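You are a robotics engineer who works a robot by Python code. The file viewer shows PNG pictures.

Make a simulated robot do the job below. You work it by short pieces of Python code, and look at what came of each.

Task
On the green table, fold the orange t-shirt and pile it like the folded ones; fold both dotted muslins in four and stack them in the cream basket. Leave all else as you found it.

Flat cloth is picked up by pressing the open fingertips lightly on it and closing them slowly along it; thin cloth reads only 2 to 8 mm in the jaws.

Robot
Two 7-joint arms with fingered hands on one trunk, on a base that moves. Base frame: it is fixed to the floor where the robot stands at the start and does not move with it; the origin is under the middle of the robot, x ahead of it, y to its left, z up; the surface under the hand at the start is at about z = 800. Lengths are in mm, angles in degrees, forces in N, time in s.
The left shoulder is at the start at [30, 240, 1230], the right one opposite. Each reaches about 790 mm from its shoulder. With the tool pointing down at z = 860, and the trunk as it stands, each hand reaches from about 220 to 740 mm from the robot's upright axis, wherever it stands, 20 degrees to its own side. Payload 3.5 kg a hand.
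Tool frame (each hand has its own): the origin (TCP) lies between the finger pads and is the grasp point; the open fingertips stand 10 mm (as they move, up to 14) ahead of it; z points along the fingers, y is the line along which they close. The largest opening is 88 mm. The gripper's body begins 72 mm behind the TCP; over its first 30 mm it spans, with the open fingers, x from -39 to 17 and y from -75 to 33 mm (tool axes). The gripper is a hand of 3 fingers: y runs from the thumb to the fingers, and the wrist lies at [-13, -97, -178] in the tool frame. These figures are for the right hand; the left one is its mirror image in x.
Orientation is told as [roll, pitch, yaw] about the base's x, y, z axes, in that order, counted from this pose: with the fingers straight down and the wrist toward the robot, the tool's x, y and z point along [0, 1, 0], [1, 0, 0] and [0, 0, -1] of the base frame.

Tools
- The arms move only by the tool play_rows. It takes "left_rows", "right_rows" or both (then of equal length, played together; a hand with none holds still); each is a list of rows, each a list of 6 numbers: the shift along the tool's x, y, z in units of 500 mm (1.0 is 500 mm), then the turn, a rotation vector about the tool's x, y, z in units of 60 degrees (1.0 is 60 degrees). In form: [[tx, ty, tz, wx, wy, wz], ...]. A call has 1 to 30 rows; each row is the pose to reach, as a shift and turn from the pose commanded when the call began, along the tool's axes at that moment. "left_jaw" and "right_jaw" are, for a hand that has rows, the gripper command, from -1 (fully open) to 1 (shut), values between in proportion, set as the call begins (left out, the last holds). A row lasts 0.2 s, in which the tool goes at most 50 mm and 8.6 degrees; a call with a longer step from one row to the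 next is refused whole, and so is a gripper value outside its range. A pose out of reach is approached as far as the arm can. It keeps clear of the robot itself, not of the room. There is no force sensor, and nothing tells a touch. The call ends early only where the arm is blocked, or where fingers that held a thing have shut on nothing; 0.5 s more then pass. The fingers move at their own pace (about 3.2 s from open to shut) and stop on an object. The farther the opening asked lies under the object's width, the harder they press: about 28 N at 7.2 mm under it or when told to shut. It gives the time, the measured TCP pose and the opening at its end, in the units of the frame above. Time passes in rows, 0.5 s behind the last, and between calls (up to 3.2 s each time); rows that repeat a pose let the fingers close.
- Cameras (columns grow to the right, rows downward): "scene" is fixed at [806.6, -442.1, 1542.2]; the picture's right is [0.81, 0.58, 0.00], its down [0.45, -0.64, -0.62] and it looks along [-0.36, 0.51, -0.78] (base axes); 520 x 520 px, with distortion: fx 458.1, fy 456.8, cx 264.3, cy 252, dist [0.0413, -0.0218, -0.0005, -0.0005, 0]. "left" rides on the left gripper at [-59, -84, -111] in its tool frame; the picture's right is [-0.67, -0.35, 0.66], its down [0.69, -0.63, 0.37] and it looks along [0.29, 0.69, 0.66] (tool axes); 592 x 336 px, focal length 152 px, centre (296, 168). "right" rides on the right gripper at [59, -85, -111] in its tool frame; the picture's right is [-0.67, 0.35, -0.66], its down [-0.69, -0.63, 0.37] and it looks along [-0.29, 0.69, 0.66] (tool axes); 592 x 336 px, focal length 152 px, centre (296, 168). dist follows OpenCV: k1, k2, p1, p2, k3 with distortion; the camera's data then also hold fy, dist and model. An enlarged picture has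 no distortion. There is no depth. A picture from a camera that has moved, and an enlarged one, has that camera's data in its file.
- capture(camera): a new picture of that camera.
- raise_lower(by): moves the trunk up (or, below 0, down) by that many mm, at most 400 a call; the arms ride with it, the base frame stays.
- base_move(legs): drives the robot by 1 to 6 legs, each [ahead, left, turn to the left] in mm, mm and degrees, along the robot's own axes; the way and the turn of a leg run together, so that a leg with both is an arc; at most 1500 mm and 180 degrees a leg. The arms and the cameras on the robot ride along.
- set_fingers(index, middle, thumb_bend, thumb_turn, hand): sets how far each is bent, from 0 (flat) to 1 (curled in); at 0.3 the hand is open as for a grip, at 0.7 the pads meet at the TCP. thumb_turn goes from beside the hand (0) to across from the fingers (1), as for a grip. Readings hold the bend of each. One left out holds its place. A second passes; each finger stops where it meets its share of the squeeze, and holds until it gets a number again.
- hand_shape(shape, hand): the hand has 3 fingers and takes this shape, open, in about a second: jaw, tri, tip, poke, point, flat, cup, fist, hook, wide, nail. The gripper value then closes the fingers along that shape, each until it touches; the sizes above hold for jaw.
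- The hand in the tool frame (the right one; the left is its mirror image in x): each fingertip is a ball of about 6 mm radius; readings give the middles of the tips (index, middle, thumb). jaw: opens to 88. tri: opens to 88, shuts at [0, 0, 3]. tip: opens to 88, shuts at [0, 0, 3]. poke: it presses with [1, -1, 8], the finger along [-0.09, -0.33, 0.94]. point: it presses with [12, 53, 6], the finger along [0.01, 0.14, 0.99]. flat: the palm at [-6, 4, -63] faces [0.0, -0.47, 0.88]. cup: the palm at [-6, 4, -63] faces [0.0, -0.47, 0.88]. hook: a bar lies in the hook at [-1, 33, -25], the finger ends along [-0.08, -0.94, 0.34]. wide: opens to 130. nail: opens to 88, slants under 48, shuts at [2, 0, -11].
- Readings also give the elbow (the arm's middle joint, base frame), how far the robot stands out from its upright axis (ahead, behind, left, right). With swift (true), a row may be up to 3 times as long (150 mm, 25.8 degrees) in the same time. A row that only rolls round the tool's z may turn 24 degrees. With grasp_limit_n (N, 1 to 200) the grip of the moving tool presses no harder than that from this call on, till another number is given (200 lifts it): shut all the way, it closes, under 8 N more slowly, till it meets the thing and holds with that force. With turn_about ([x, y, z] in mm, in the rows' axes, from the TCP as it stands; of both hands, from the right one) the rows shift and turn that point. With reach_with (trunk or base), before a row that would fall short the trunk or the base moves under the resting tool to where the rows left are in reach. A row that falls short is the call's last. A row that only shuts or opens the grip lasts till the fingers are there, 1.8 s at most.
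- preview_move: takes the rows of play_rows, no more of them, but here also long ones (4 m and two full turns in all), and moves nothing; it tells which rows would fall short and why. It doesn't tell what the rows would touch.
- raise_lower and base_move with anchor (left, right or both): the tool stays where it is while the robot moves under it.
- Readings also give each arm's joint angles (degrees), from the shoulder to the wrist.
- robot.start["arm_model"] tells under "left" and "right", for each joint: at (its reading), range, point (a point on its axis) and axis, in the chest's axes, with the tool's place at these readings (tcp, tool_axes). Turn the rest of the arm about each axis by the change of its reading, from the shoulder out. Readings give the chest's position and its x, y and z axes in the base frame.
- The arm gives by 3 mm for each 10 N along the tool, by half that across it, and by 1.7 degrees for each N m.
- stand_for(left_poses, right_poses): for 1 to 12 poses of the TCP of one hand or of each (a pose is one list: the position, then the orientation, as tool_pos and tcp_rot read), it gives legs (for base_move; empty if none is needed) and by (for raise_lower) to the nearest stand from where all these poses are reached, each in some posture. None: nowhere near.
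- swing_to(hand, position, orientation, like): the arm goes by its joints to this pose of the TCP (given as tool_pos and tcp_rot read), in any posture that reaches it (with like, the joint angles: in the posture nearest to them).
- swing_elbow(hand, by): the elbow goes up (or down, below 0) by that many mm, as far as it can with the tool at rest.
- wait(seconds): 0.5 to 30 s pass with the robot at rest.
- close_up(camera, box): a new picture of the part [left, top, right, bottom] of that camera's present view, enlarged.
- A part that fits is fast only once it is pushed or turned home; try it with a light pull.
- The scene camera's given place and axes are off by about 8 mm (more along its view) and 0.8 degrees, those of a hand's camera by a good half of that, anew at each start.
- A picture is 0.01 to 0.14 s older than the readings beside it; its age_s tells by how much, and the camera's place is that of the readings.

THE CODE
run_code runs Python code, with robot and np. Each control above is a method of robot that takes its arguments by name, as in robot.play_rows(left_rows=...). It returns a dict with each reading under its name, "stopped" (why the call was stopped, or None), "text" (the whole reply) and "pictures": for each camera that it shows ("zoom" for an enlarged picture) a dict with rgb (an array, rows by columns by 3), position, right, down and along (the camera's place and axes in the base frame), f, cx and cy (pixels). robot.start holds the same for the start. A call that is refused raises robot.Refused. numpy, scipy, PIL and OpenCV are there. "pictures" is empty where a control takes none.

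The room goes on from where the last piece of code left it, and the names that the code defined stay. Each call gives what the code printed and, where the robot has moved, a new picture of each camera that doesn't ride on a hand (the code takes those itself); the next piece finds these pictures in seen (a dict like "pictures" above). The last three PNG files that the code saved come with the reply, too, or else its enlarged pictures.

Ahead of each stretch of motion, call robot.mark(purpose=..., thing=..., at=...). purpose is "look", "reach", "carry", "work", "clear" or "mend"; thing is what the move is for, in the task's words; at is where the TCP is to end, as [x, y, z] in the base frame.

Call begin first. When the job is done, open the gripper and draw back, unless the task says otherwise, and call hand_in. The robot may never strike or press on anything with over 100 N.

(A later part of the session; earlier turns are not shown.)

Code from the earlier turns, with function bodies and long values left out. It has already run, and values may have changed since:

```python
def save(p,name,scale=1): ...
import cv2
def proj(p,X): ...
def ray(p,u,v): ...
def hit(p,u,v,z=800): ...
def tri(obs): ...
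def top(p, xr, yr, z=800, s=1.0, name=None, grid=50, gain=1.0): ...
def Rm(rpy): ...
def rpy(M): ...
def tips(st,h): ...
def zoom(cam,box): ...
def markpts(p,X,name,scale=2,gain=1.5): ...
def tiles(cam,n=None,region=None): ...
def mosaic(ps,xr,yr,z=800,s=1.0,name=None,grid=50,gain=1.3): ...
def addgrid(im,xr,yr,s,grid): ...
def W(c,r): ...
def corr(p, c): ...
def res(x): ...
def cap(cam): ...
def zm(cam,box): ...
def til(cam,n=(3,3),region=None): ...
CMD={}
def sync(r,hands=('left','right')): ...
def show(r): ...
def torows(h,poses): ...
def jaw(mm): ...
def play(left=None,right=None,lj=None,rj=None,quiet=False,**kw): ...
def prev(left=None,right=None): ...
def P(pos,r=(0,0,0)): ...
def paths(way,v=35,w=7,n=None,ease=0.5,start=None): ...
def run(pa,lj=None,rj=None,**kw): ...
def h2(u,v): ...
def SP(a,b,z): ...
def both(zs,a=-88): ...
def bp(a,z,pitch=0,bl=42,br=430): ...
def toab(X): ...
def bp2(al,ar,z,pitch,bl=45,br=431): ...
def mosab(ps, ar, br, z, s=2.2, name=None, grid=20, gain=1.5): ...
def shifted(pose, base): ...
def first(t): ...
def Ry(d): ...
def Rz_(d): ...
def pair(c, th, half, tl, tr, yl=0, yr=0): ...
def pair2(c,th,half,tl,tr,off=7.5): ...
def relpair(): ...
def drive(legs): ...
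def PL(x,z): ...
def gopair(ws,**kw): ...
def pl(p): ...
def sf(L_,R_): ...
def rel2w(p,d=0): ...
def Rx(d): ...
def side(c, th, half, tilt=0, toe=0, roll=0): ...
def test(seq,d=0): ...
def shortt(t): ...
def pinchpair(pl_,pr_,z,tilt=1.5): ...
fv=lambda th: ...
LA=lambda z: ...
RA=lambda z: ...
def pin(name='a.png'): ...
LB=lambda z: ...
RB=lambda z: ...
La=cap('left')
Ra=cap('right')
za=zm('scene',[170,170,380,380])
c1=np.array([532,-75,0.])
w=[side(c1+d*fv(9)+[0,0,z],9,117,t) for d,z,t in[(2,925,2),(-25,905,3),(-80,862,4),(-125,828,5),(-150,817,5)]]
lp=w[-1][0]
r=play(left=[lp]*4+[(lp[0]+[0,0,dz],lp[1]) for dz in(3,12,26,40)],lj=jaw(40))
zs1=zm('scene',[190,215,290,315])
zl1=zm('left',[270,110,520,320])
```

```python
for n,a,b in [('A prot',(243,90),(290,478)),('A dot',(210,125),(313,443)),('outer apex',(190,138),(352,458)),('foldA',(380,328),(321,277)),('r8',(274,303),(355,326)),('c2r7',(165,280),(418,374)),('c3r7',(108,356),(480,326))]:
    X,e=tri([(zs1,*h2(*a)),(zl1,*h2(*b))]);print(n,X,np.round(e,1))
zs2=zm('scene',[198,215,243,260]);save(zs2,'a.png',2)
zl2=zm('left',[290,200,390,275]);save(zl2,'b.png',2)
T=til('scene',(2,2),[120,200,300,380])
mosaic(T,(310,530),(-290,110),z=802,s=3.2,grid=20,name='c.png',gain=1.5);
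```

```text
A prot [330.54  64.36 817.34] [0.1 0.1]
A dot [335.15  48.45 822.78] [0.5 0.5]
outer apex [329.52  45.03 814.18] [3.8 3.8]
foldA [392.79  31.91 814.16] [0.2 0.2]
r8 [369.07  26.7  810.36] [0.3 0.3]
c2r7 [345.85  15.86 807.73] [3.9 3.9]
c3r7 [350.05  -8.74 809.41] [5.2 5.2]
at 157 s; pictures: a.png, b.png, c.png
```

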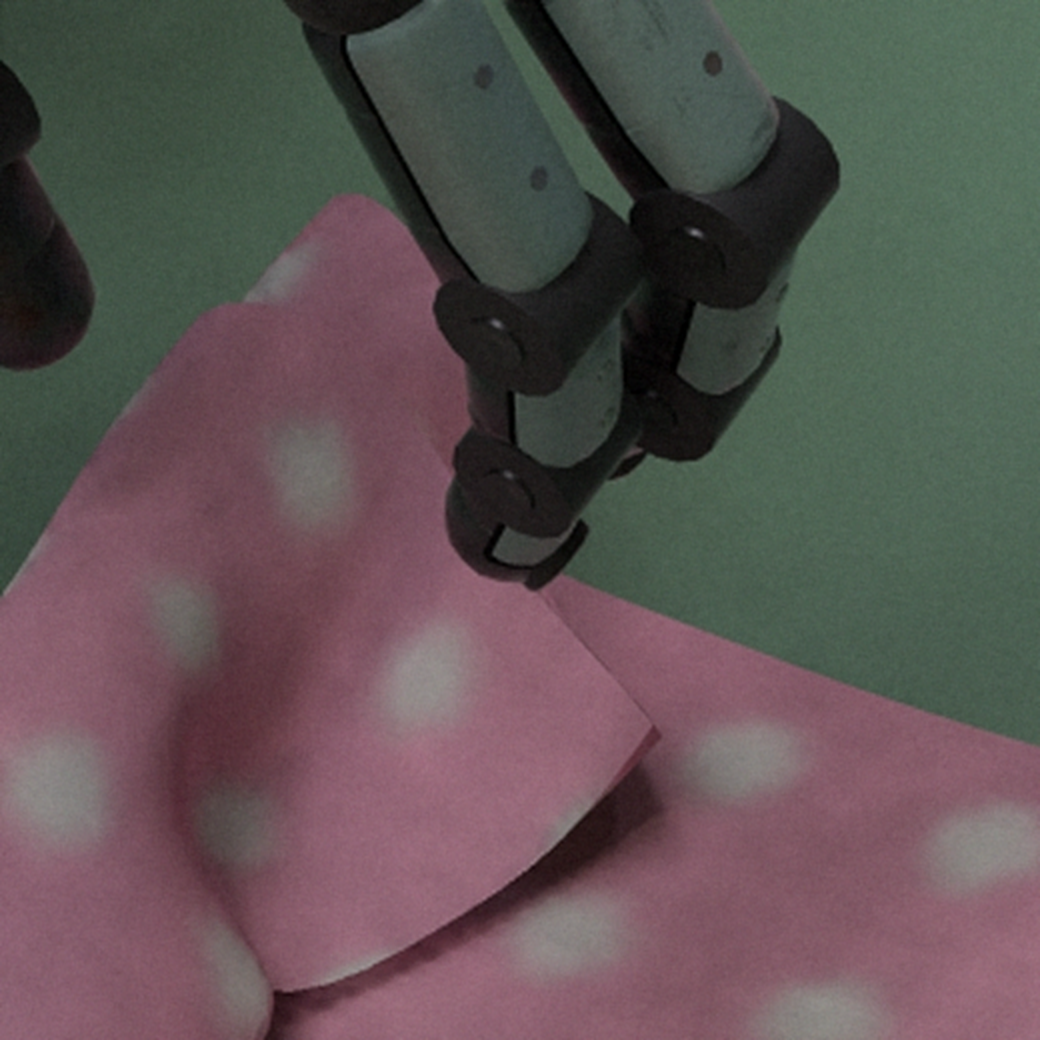

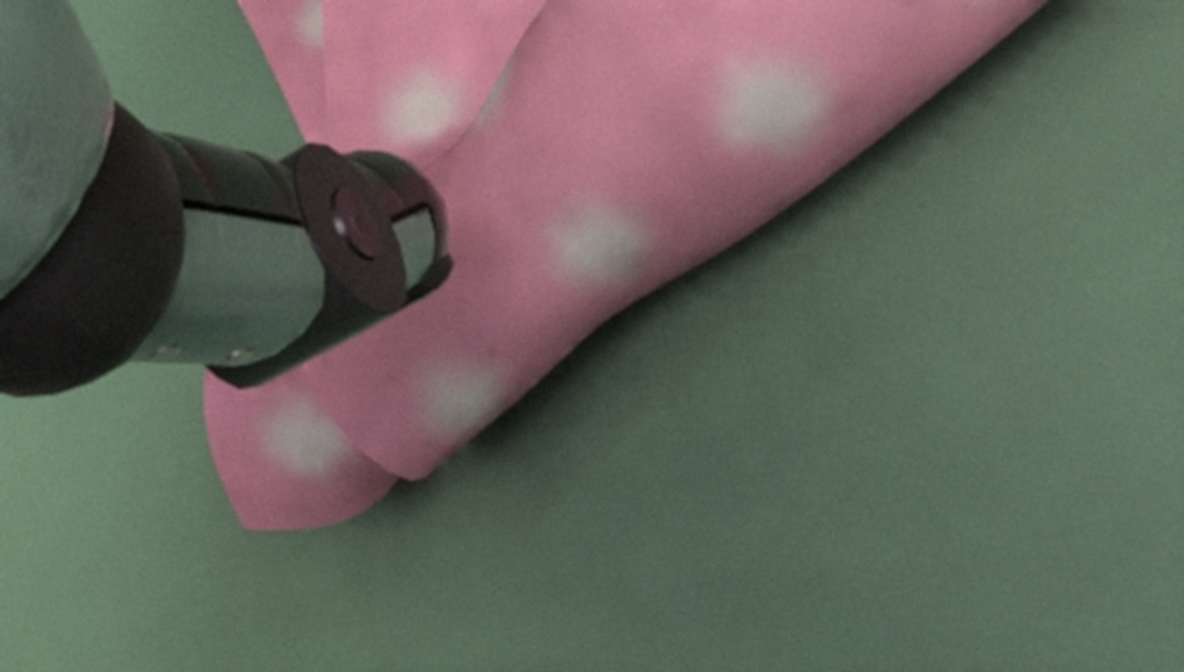

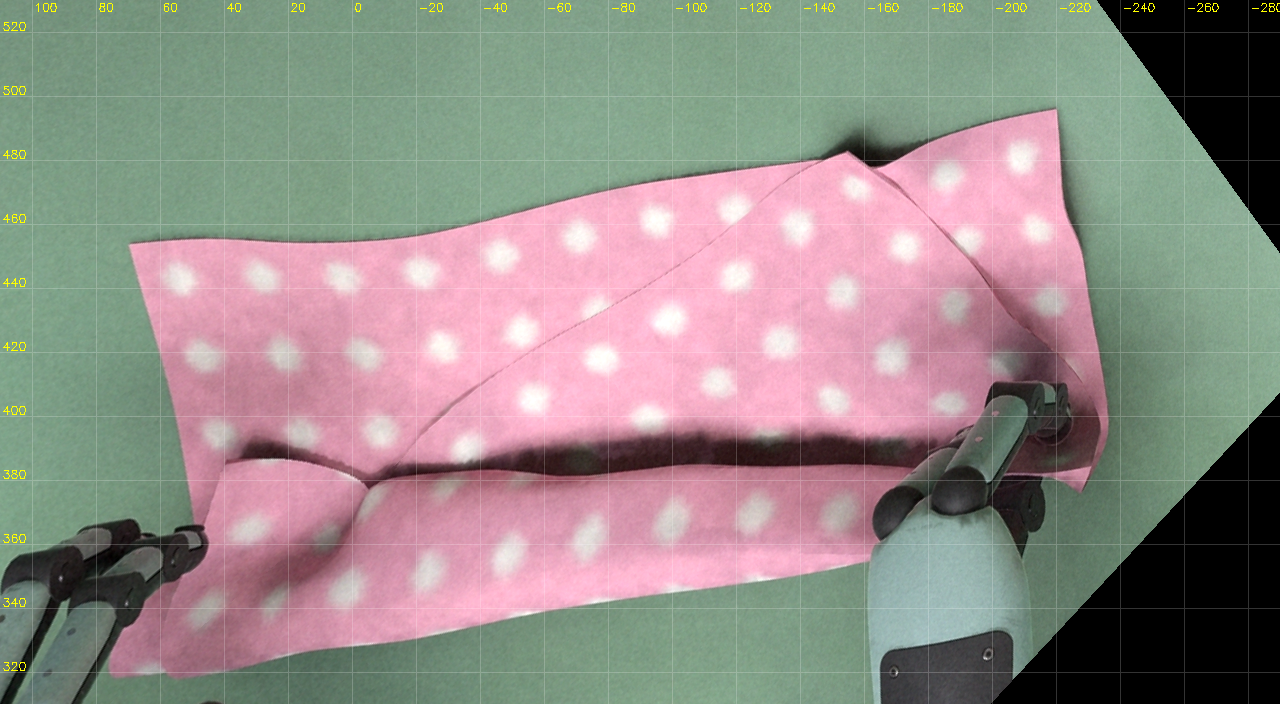

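```python
robot.mark(purpose='mend',thing='pink dotted muslin',at=[340,54,813])
LC=lambda z:P((341,53,z),(0,-1.5,-10))
pa=paths({'left':[P((346,48,848),(0,-2,-6)),LC(828),LC(813)]},v=16,ease=0.3)
r=run(pa)
zl_=zm('left',[250,140,400,270]);save(zl_,'a.png',2)
r=play(left=[LC(813)]*7,lj=1)
print(r['left_fingertips'])
save(zm('left',[250,140,400,270]),'b.png',2)
save(zm('scene',[185,200,265,280]),'c.png',2)
```

```text
t 158.8 stopped: None base [-18.3, 29.8, 0.6]
  left [341.0, 54.3, 813.2] [0.2, -1.5, -10.0] open 39.9 err [0.  1.3 0.2]
  right [403.0, -212.0, 817.7] [0.2, -4.9, 9.1] open 0.0 err [0.85 2.02 0.7 ]
t 162.3 stopped: None base [-18.3, 29.8, 0.6]
  left [341.2, 54.3, 813.1] [0.1, -1.6, -10.0] open 0.0 err [0.2 1.3 0.1]
  right [403.0, -211.9, 817.7] [0.2, -4.9, 9.1] open 0.0 err [0.85 2.12 0.7 ]
[[-5.9, 3.1, 3.7], [10.6, -2.0, 2.2], [1.6, -0.9, 2.5]]
at 162 s; pictures: scene, a.png, b.png, c.png
```

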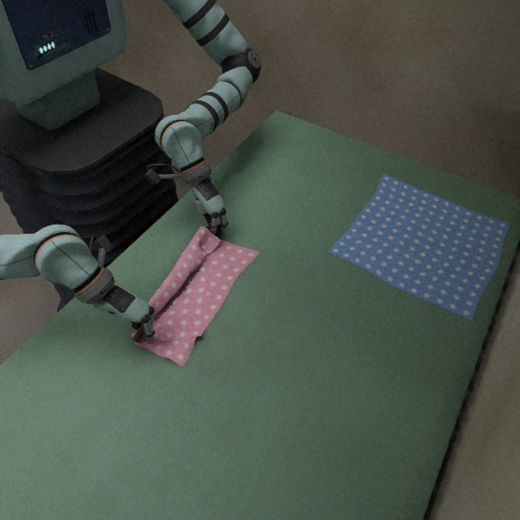

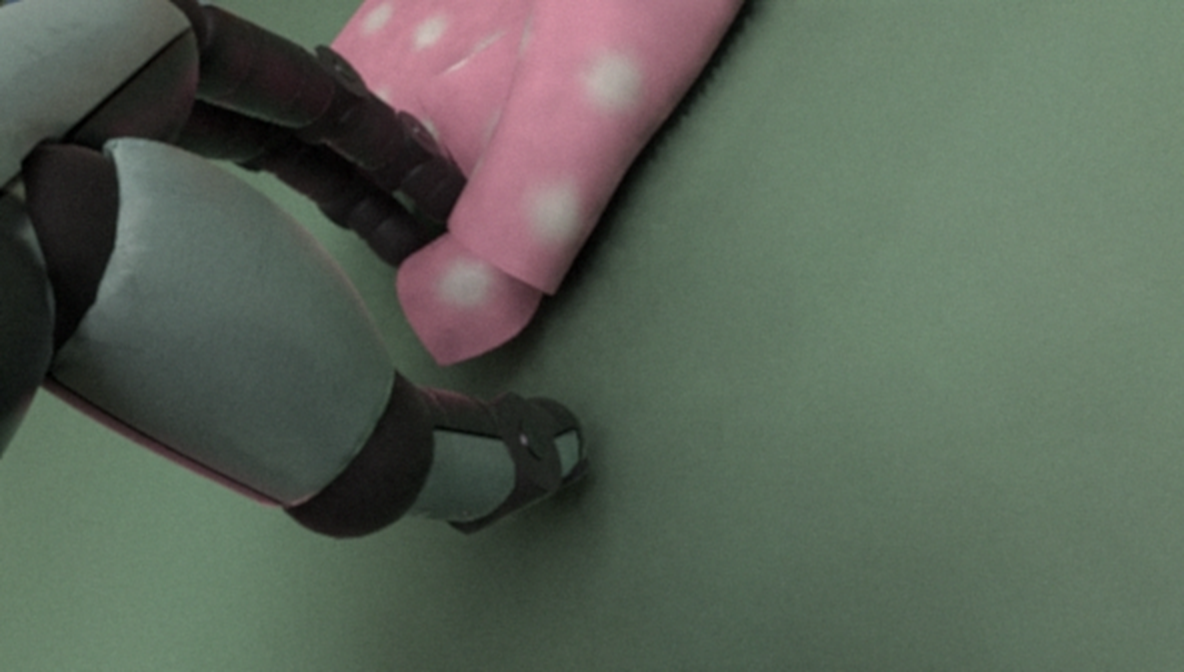

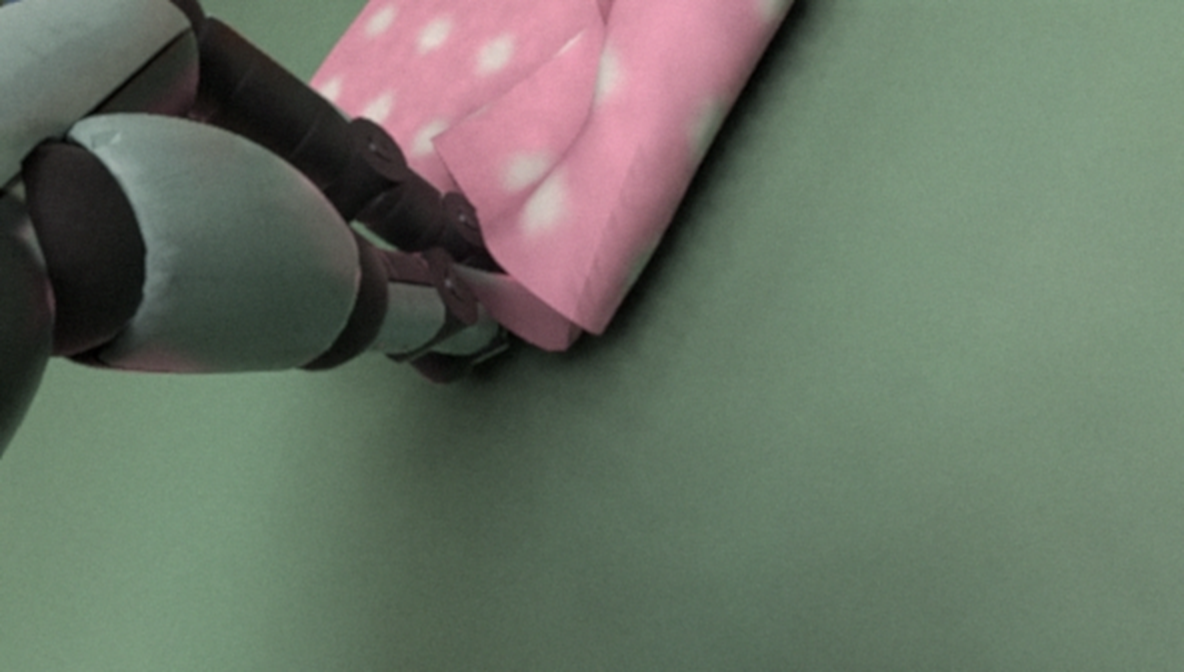

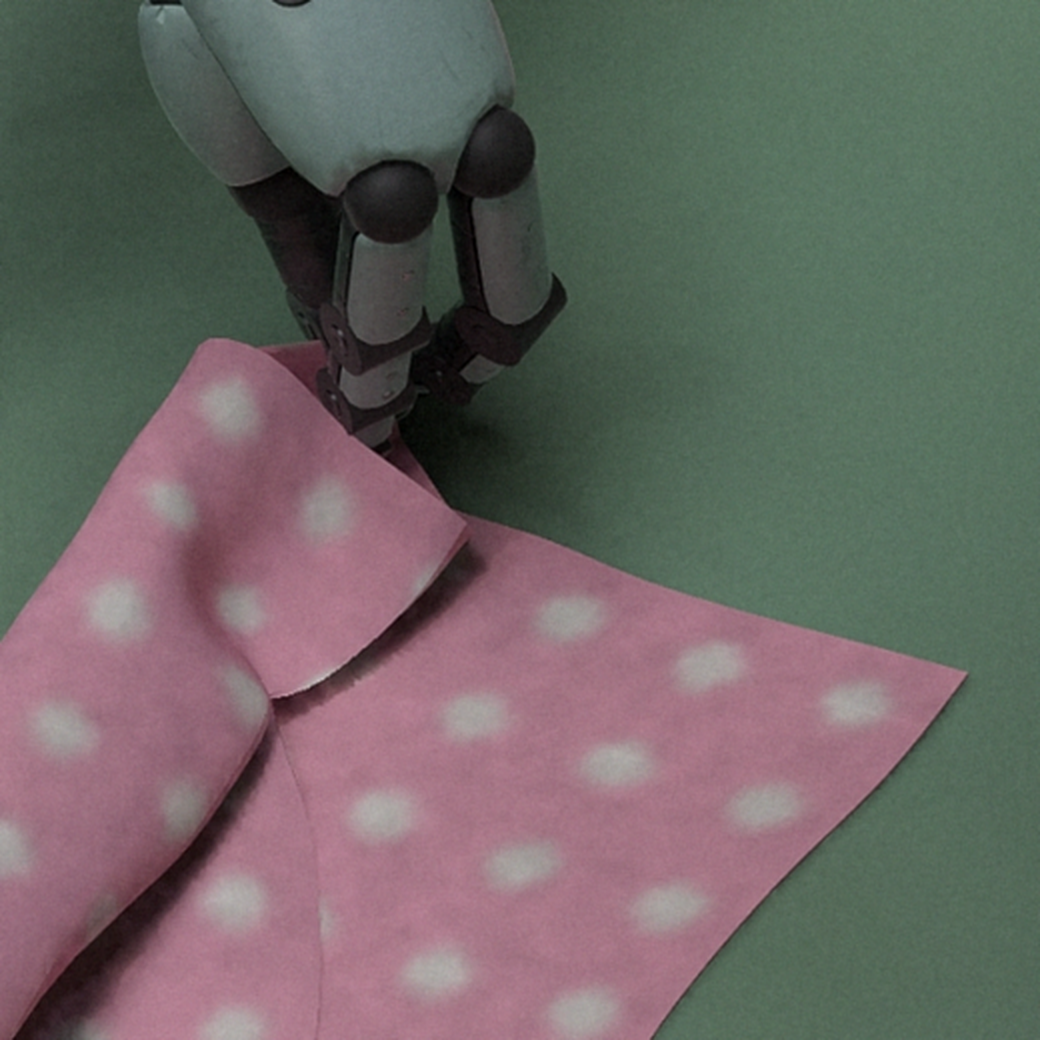

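```python
robot.mark(purpose='mend',thing='pink dotted muslin',at=[440,58,825])
wl=[P((352,64,817),(0,-1.5,-10)),P((390,68,820),(0,0,-10)),P((425,62,824),(0,3,-10)),P((448,58,828),(0,6,-10))]
r=run(paths({'left':wl},v=13))
save(zm('left',[270,110,520,320]),'a.png',2)
save(zm('scene',[120,190,310,380]),'c.png',2)
```

```text
t 164.9 stopped: None base [-18.3, 29.8, 0.6]
  left [449.0, 59.2, 827.9] [-0.1, 5.8, -10.1] open 0.0 err [ 1.   1.2 -0.1]
  right [403.2, -212.0, 817.6] [0.2, -4.9, 9.1] open 0.0 err [1.05 2.02 0.6 ]
at 165 s; pictures: scene, a.png, c.png
```

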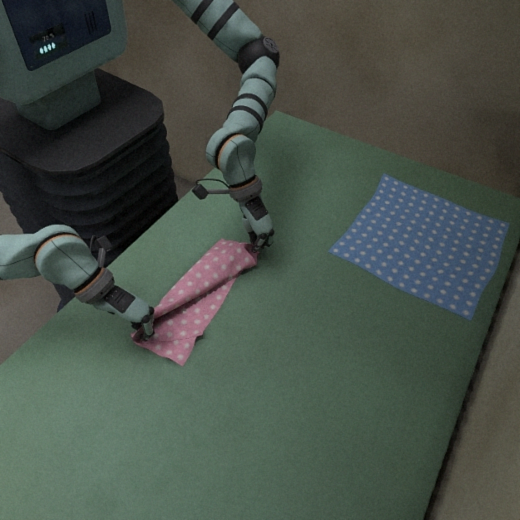

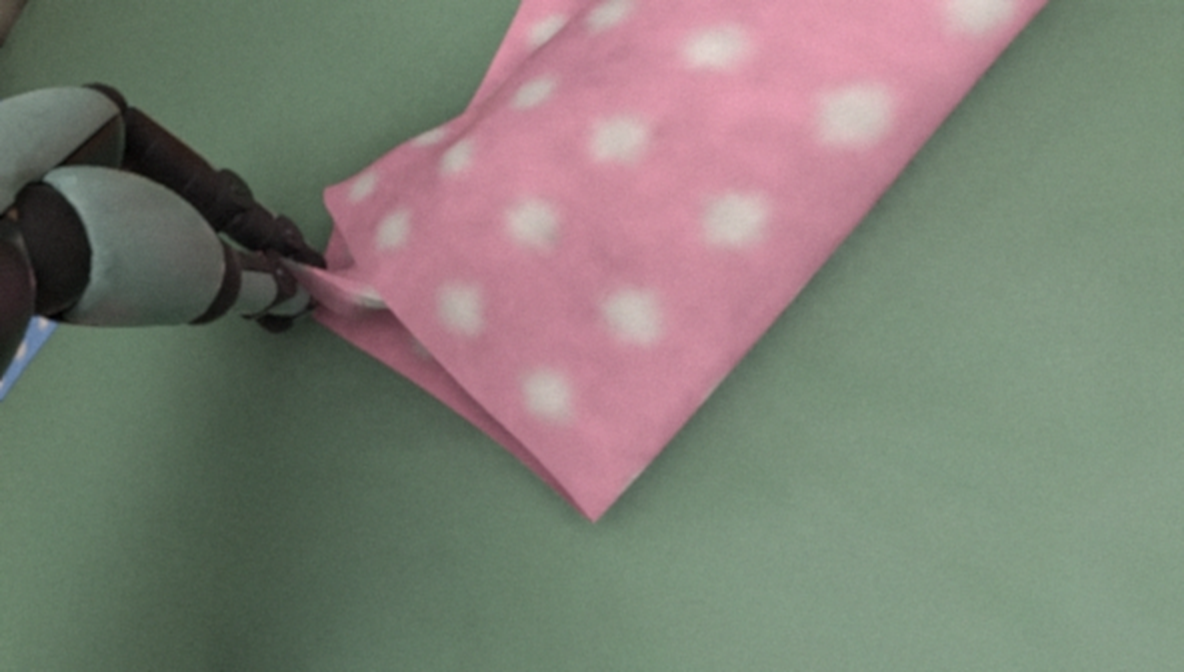

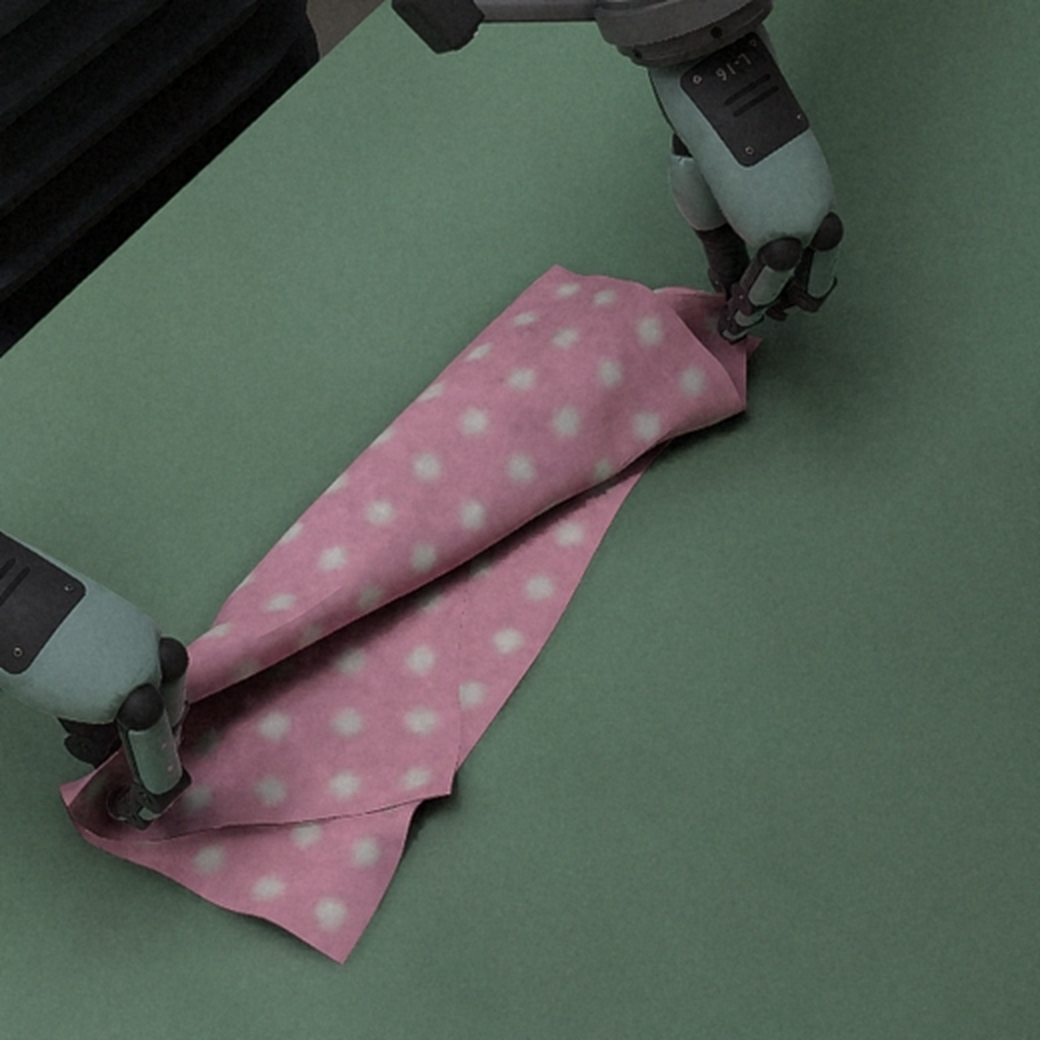

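```python
wl=[P((440,60,870),(0,4,-10)),P((405,56,920),(0,0,-10)),P((362,50,945),(0,-4,-10))]
r=run(paths({'left':wl},v=18))
save(cap('left'),'a.png',2)
zs3=zm('scene',[120,160,320,380]);save(zs3,'c.png',2)
```

```text
t 167.5 stopped: None base [-18.3, 29.8, 0.6]
  left [362.1, 50.4, 945.2] [0.0, -3.8, -10.1] open 0.0 err [0.1 0.4 0.2]
  right [402.9, -211.8, 817.7] [0.2, -4.9, 9.1] open 0.0 err [0.75 2.22 0.7 ]
at 168 s; pictures: scene, a.png, c.png
```

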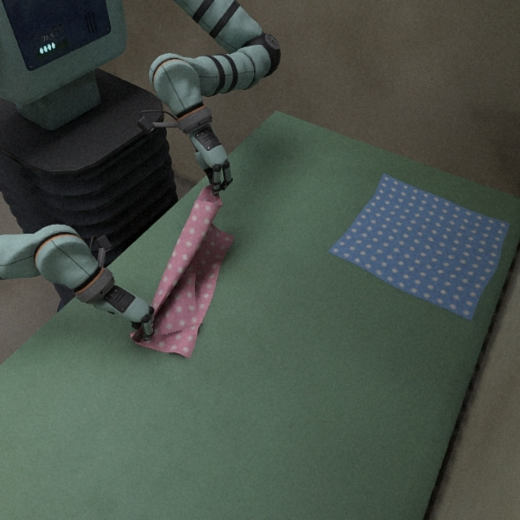

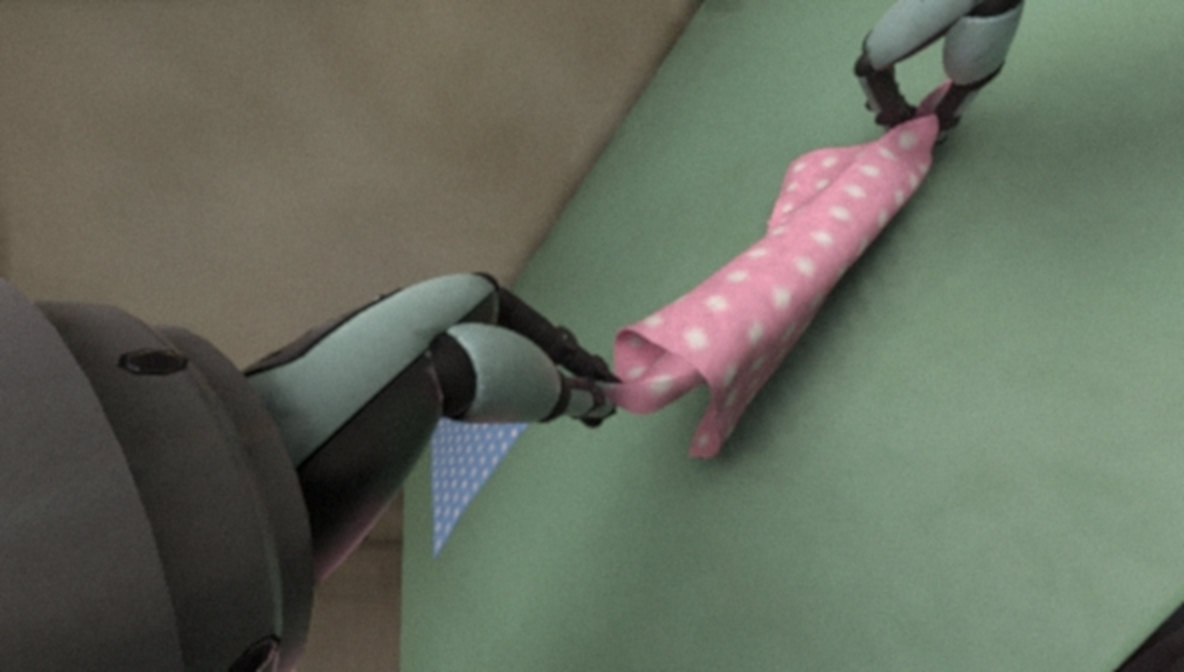

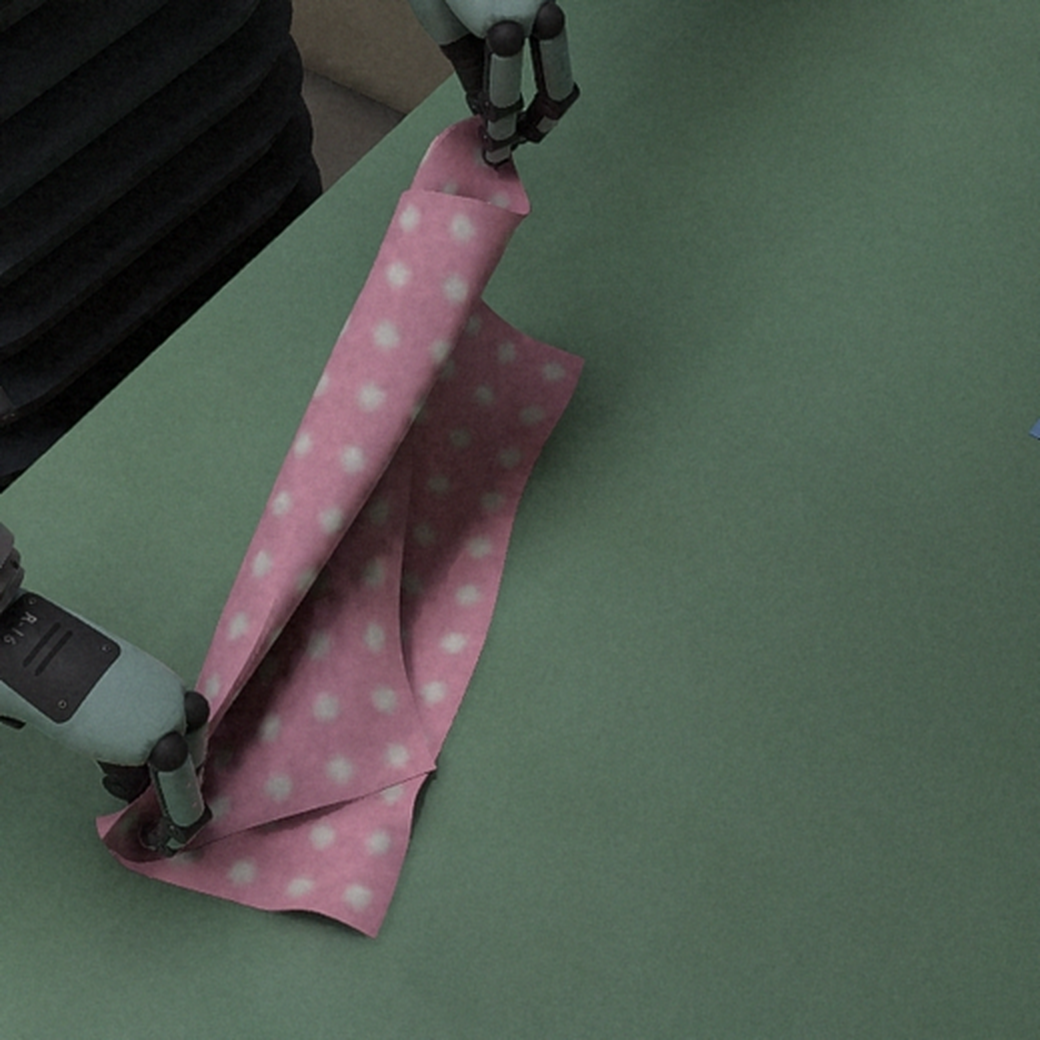

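```python
robot.mark(purpose='mend',thing='pink dotted muslin',at=[440,60,1245])
rp=CMD['right']
r=play(right=[rp]*3+[(rp[0]+[0,-dy,dz],rp[1]) for dy,dz in((0,3),(2,14),(6,32),(12,52))],rj=jaw(46))
wl=[P((400,45,1060),(0,-10,-10)),P((440,60,1245),(0,-22,-10))]
wr=[P((420,-215,915),(35,0,5)),P((440,-170,950),(72,0,0))]
pa=paths({'left':wl,'right':wr},v=26)
txt=prev(**pa);print(len(pa['left']),txt)
if txt.startswith('every row'):
    r=run(pa)
    Lh=cap('left');Rh=cap('right');save(Lh,'a.png',2);save(Rh,'b.png',2)
    zh1=zm('scene',[100,20,400,330]);save(zh1,'c.png',2)
```

```text
t 170.2 stopped: None base [-18.3, 29.8, 0.6]
  left [362.4, 51.4, 944.7] [0.0, -3.7, -10.1] open 0.0 err [ 0.4  1.4 -0.3]
  right [403.2, -224.4, 869.3] [0.2, -4.9, 9.1] open 46.2 err [1.05 1.62 0.3 ]
15 every row is in reach
left fingertips at the last pose, as now bent (base frame): [[443.0, 55.0, 1242.0], [441.0, 72.0, 1241.0], [441.0, 64.0, 1242.0]]
right fingertips at the last pose, as now bent (base frame): [[469.0, -164.0, 954.0], [469.0, -168.0, 941.0], [410.0, -166.0, 949.0]]
t 173.7 stopped: None base [-18.3, 29.8, 0.6]
  left [441.0, 60.9, 1244.6] [-0.2, -22.0, -10.0] open 0.0 err [ 1.   0.9 -0.4]
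  right [440.7, -168.9, 950.1] [71.9, -0.1, 0.0] open 46.2 err [0.7 1.1 0.1]
at 176 s; pictures: scene, a.png, b.png, c.png
```

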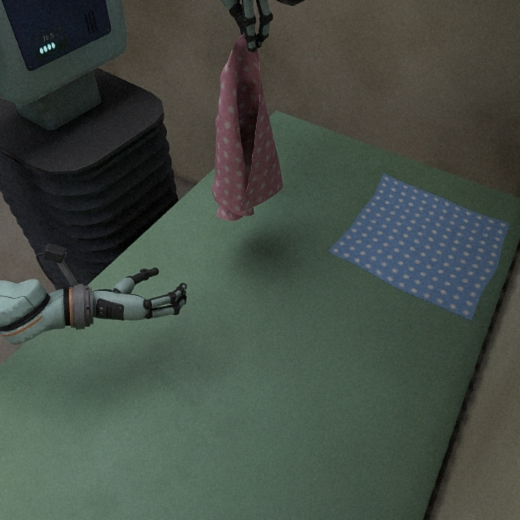

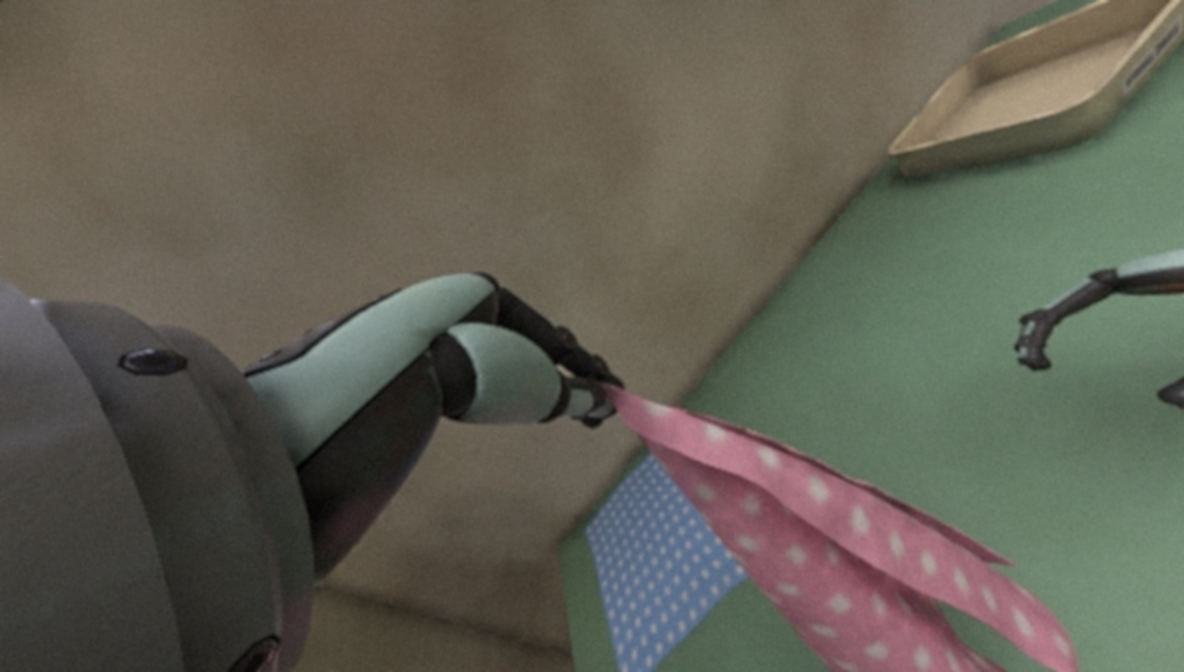

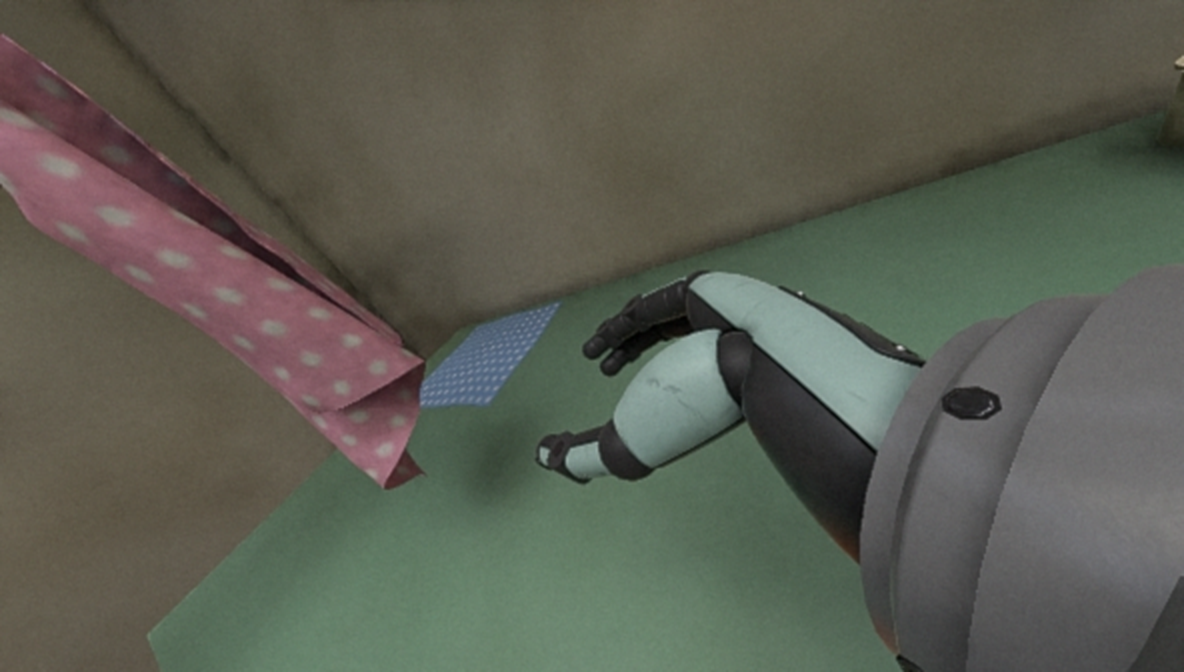

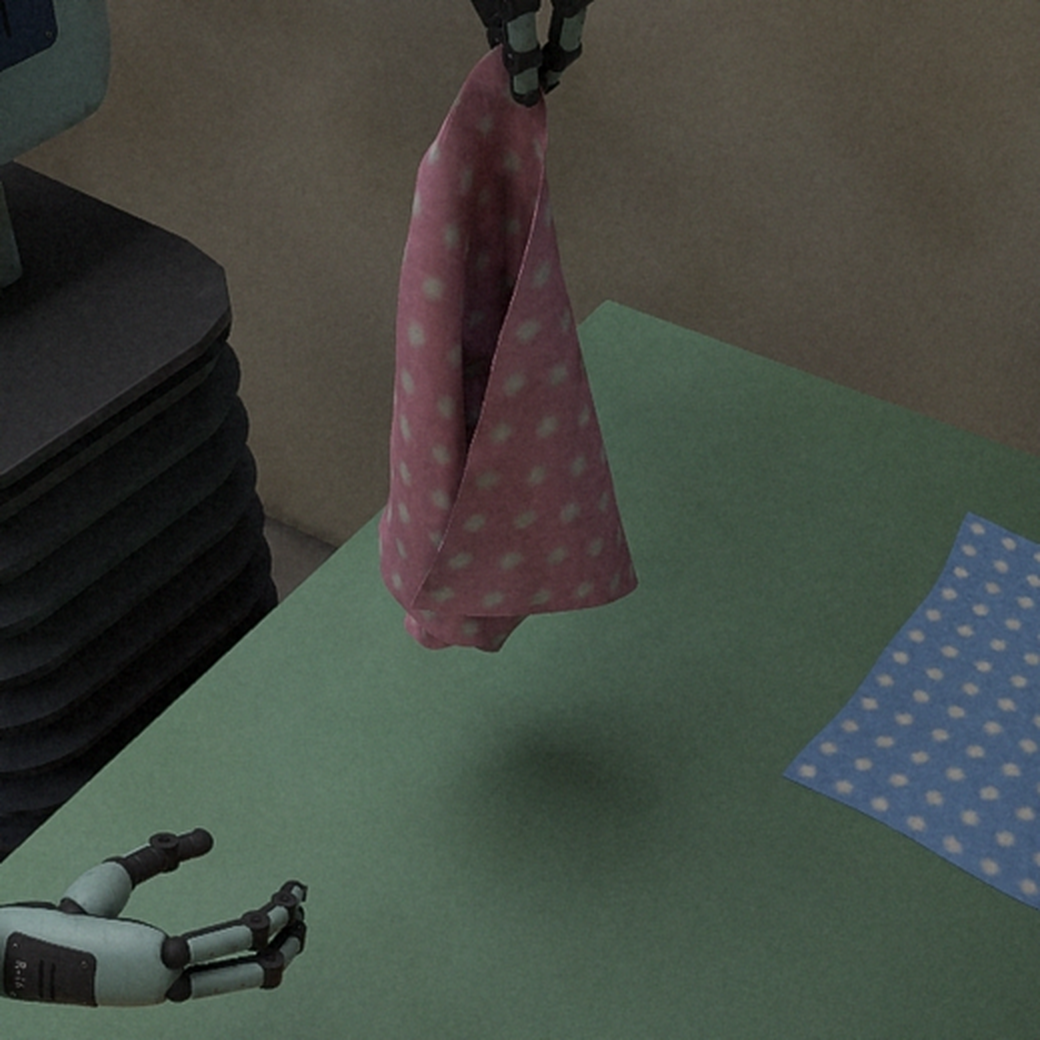

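```python
zh2=zm('scene',[200,150,290,240]);save(zh2,'a.png',2)
zrh=zm('right',[110,120,250,255]);save(zrh,'b.png',2)
zlh=zm('left',[420,220,560,336]);save(zlh,'c.png',2)
print(tri([(zh1,*h2(412,610)),(Rh,*h2(425,362)),(Lh,*h2(1012,565))]))
```

```text
(array([423.19, -21.75, 979.8 ]), [np.float64(15.429826754476), np.float64(36.13048794348153), np.float64(29.988595052220884)])
at 182 s; pictures: a.png, b.png, c.png
```

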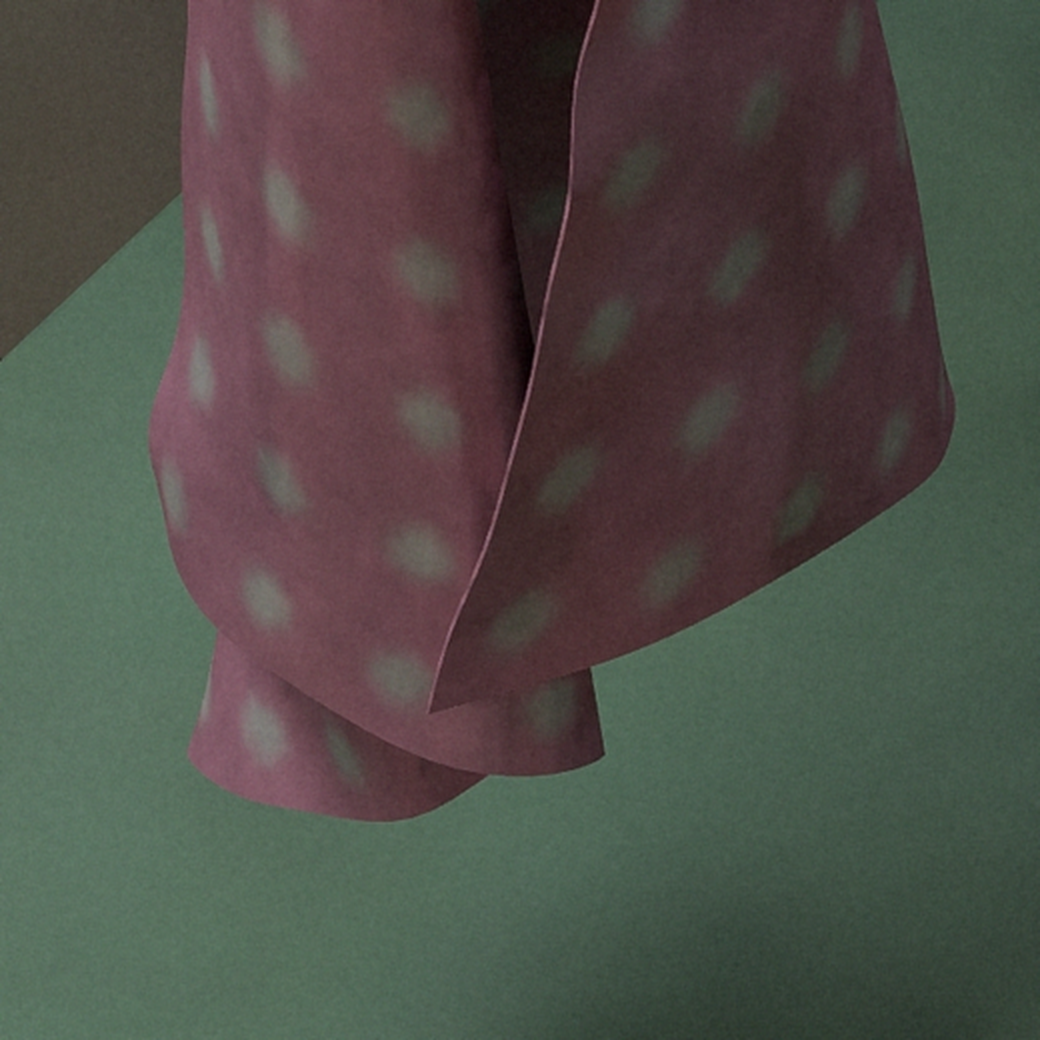

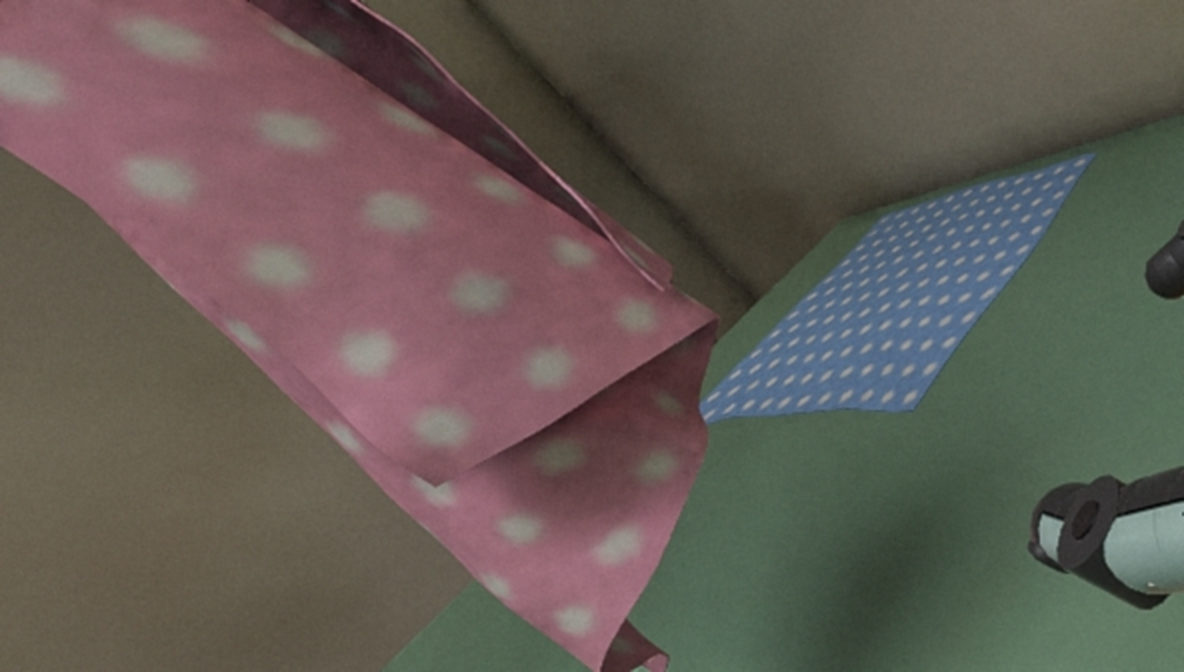

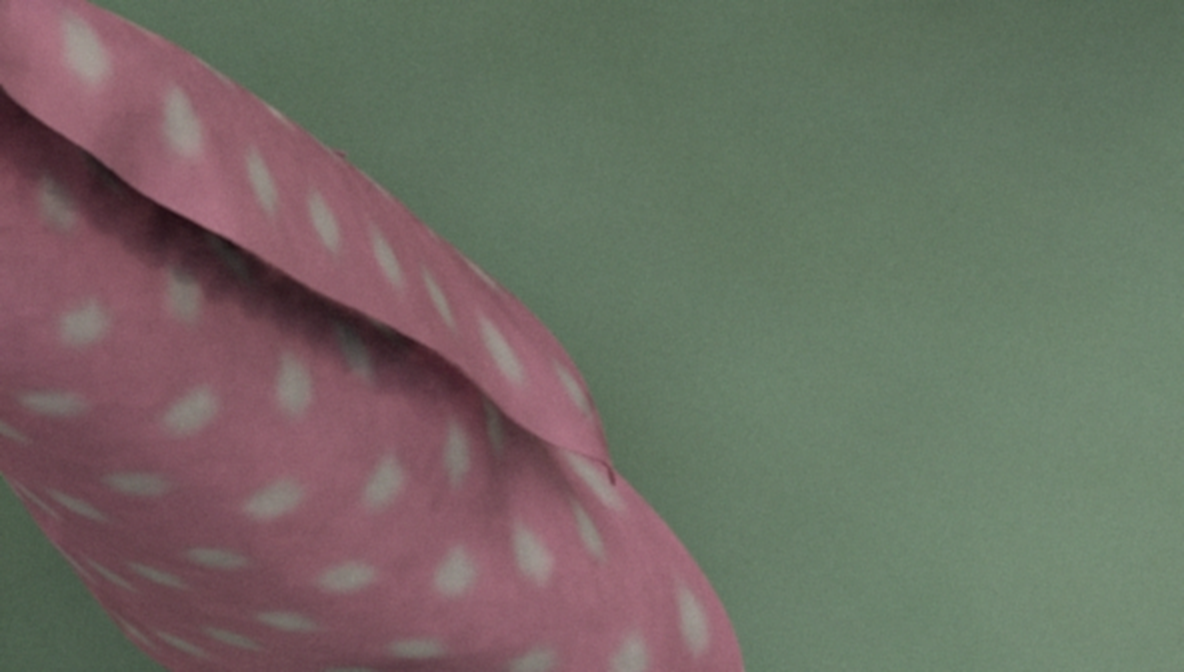

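```python
a0=zm('scene',[200,150,290,240])
zh2=zm('scene',[200,150,290,240]);zrh=zm('right',[110,120,250,255]);zlh=zm('left',[420,220,560,336])
a1=zm('scene',[200,150,290,240])
g=lambda p:cv2.GaussianBlur(p['rgb'],(0,0),2).astype(float)
print(np.abs(g(a0)-g(a1)).mean(),np.abs(g(a0)-g(zh2)).mean())
save(zh2,'a.png',2);save(zrh,'b.png',2);save(zlh,'c.png',2)
```

```text
0.6813214990138067 0.6811834319526627
at 183 s; pictures: a.png, b.png, c.png
```

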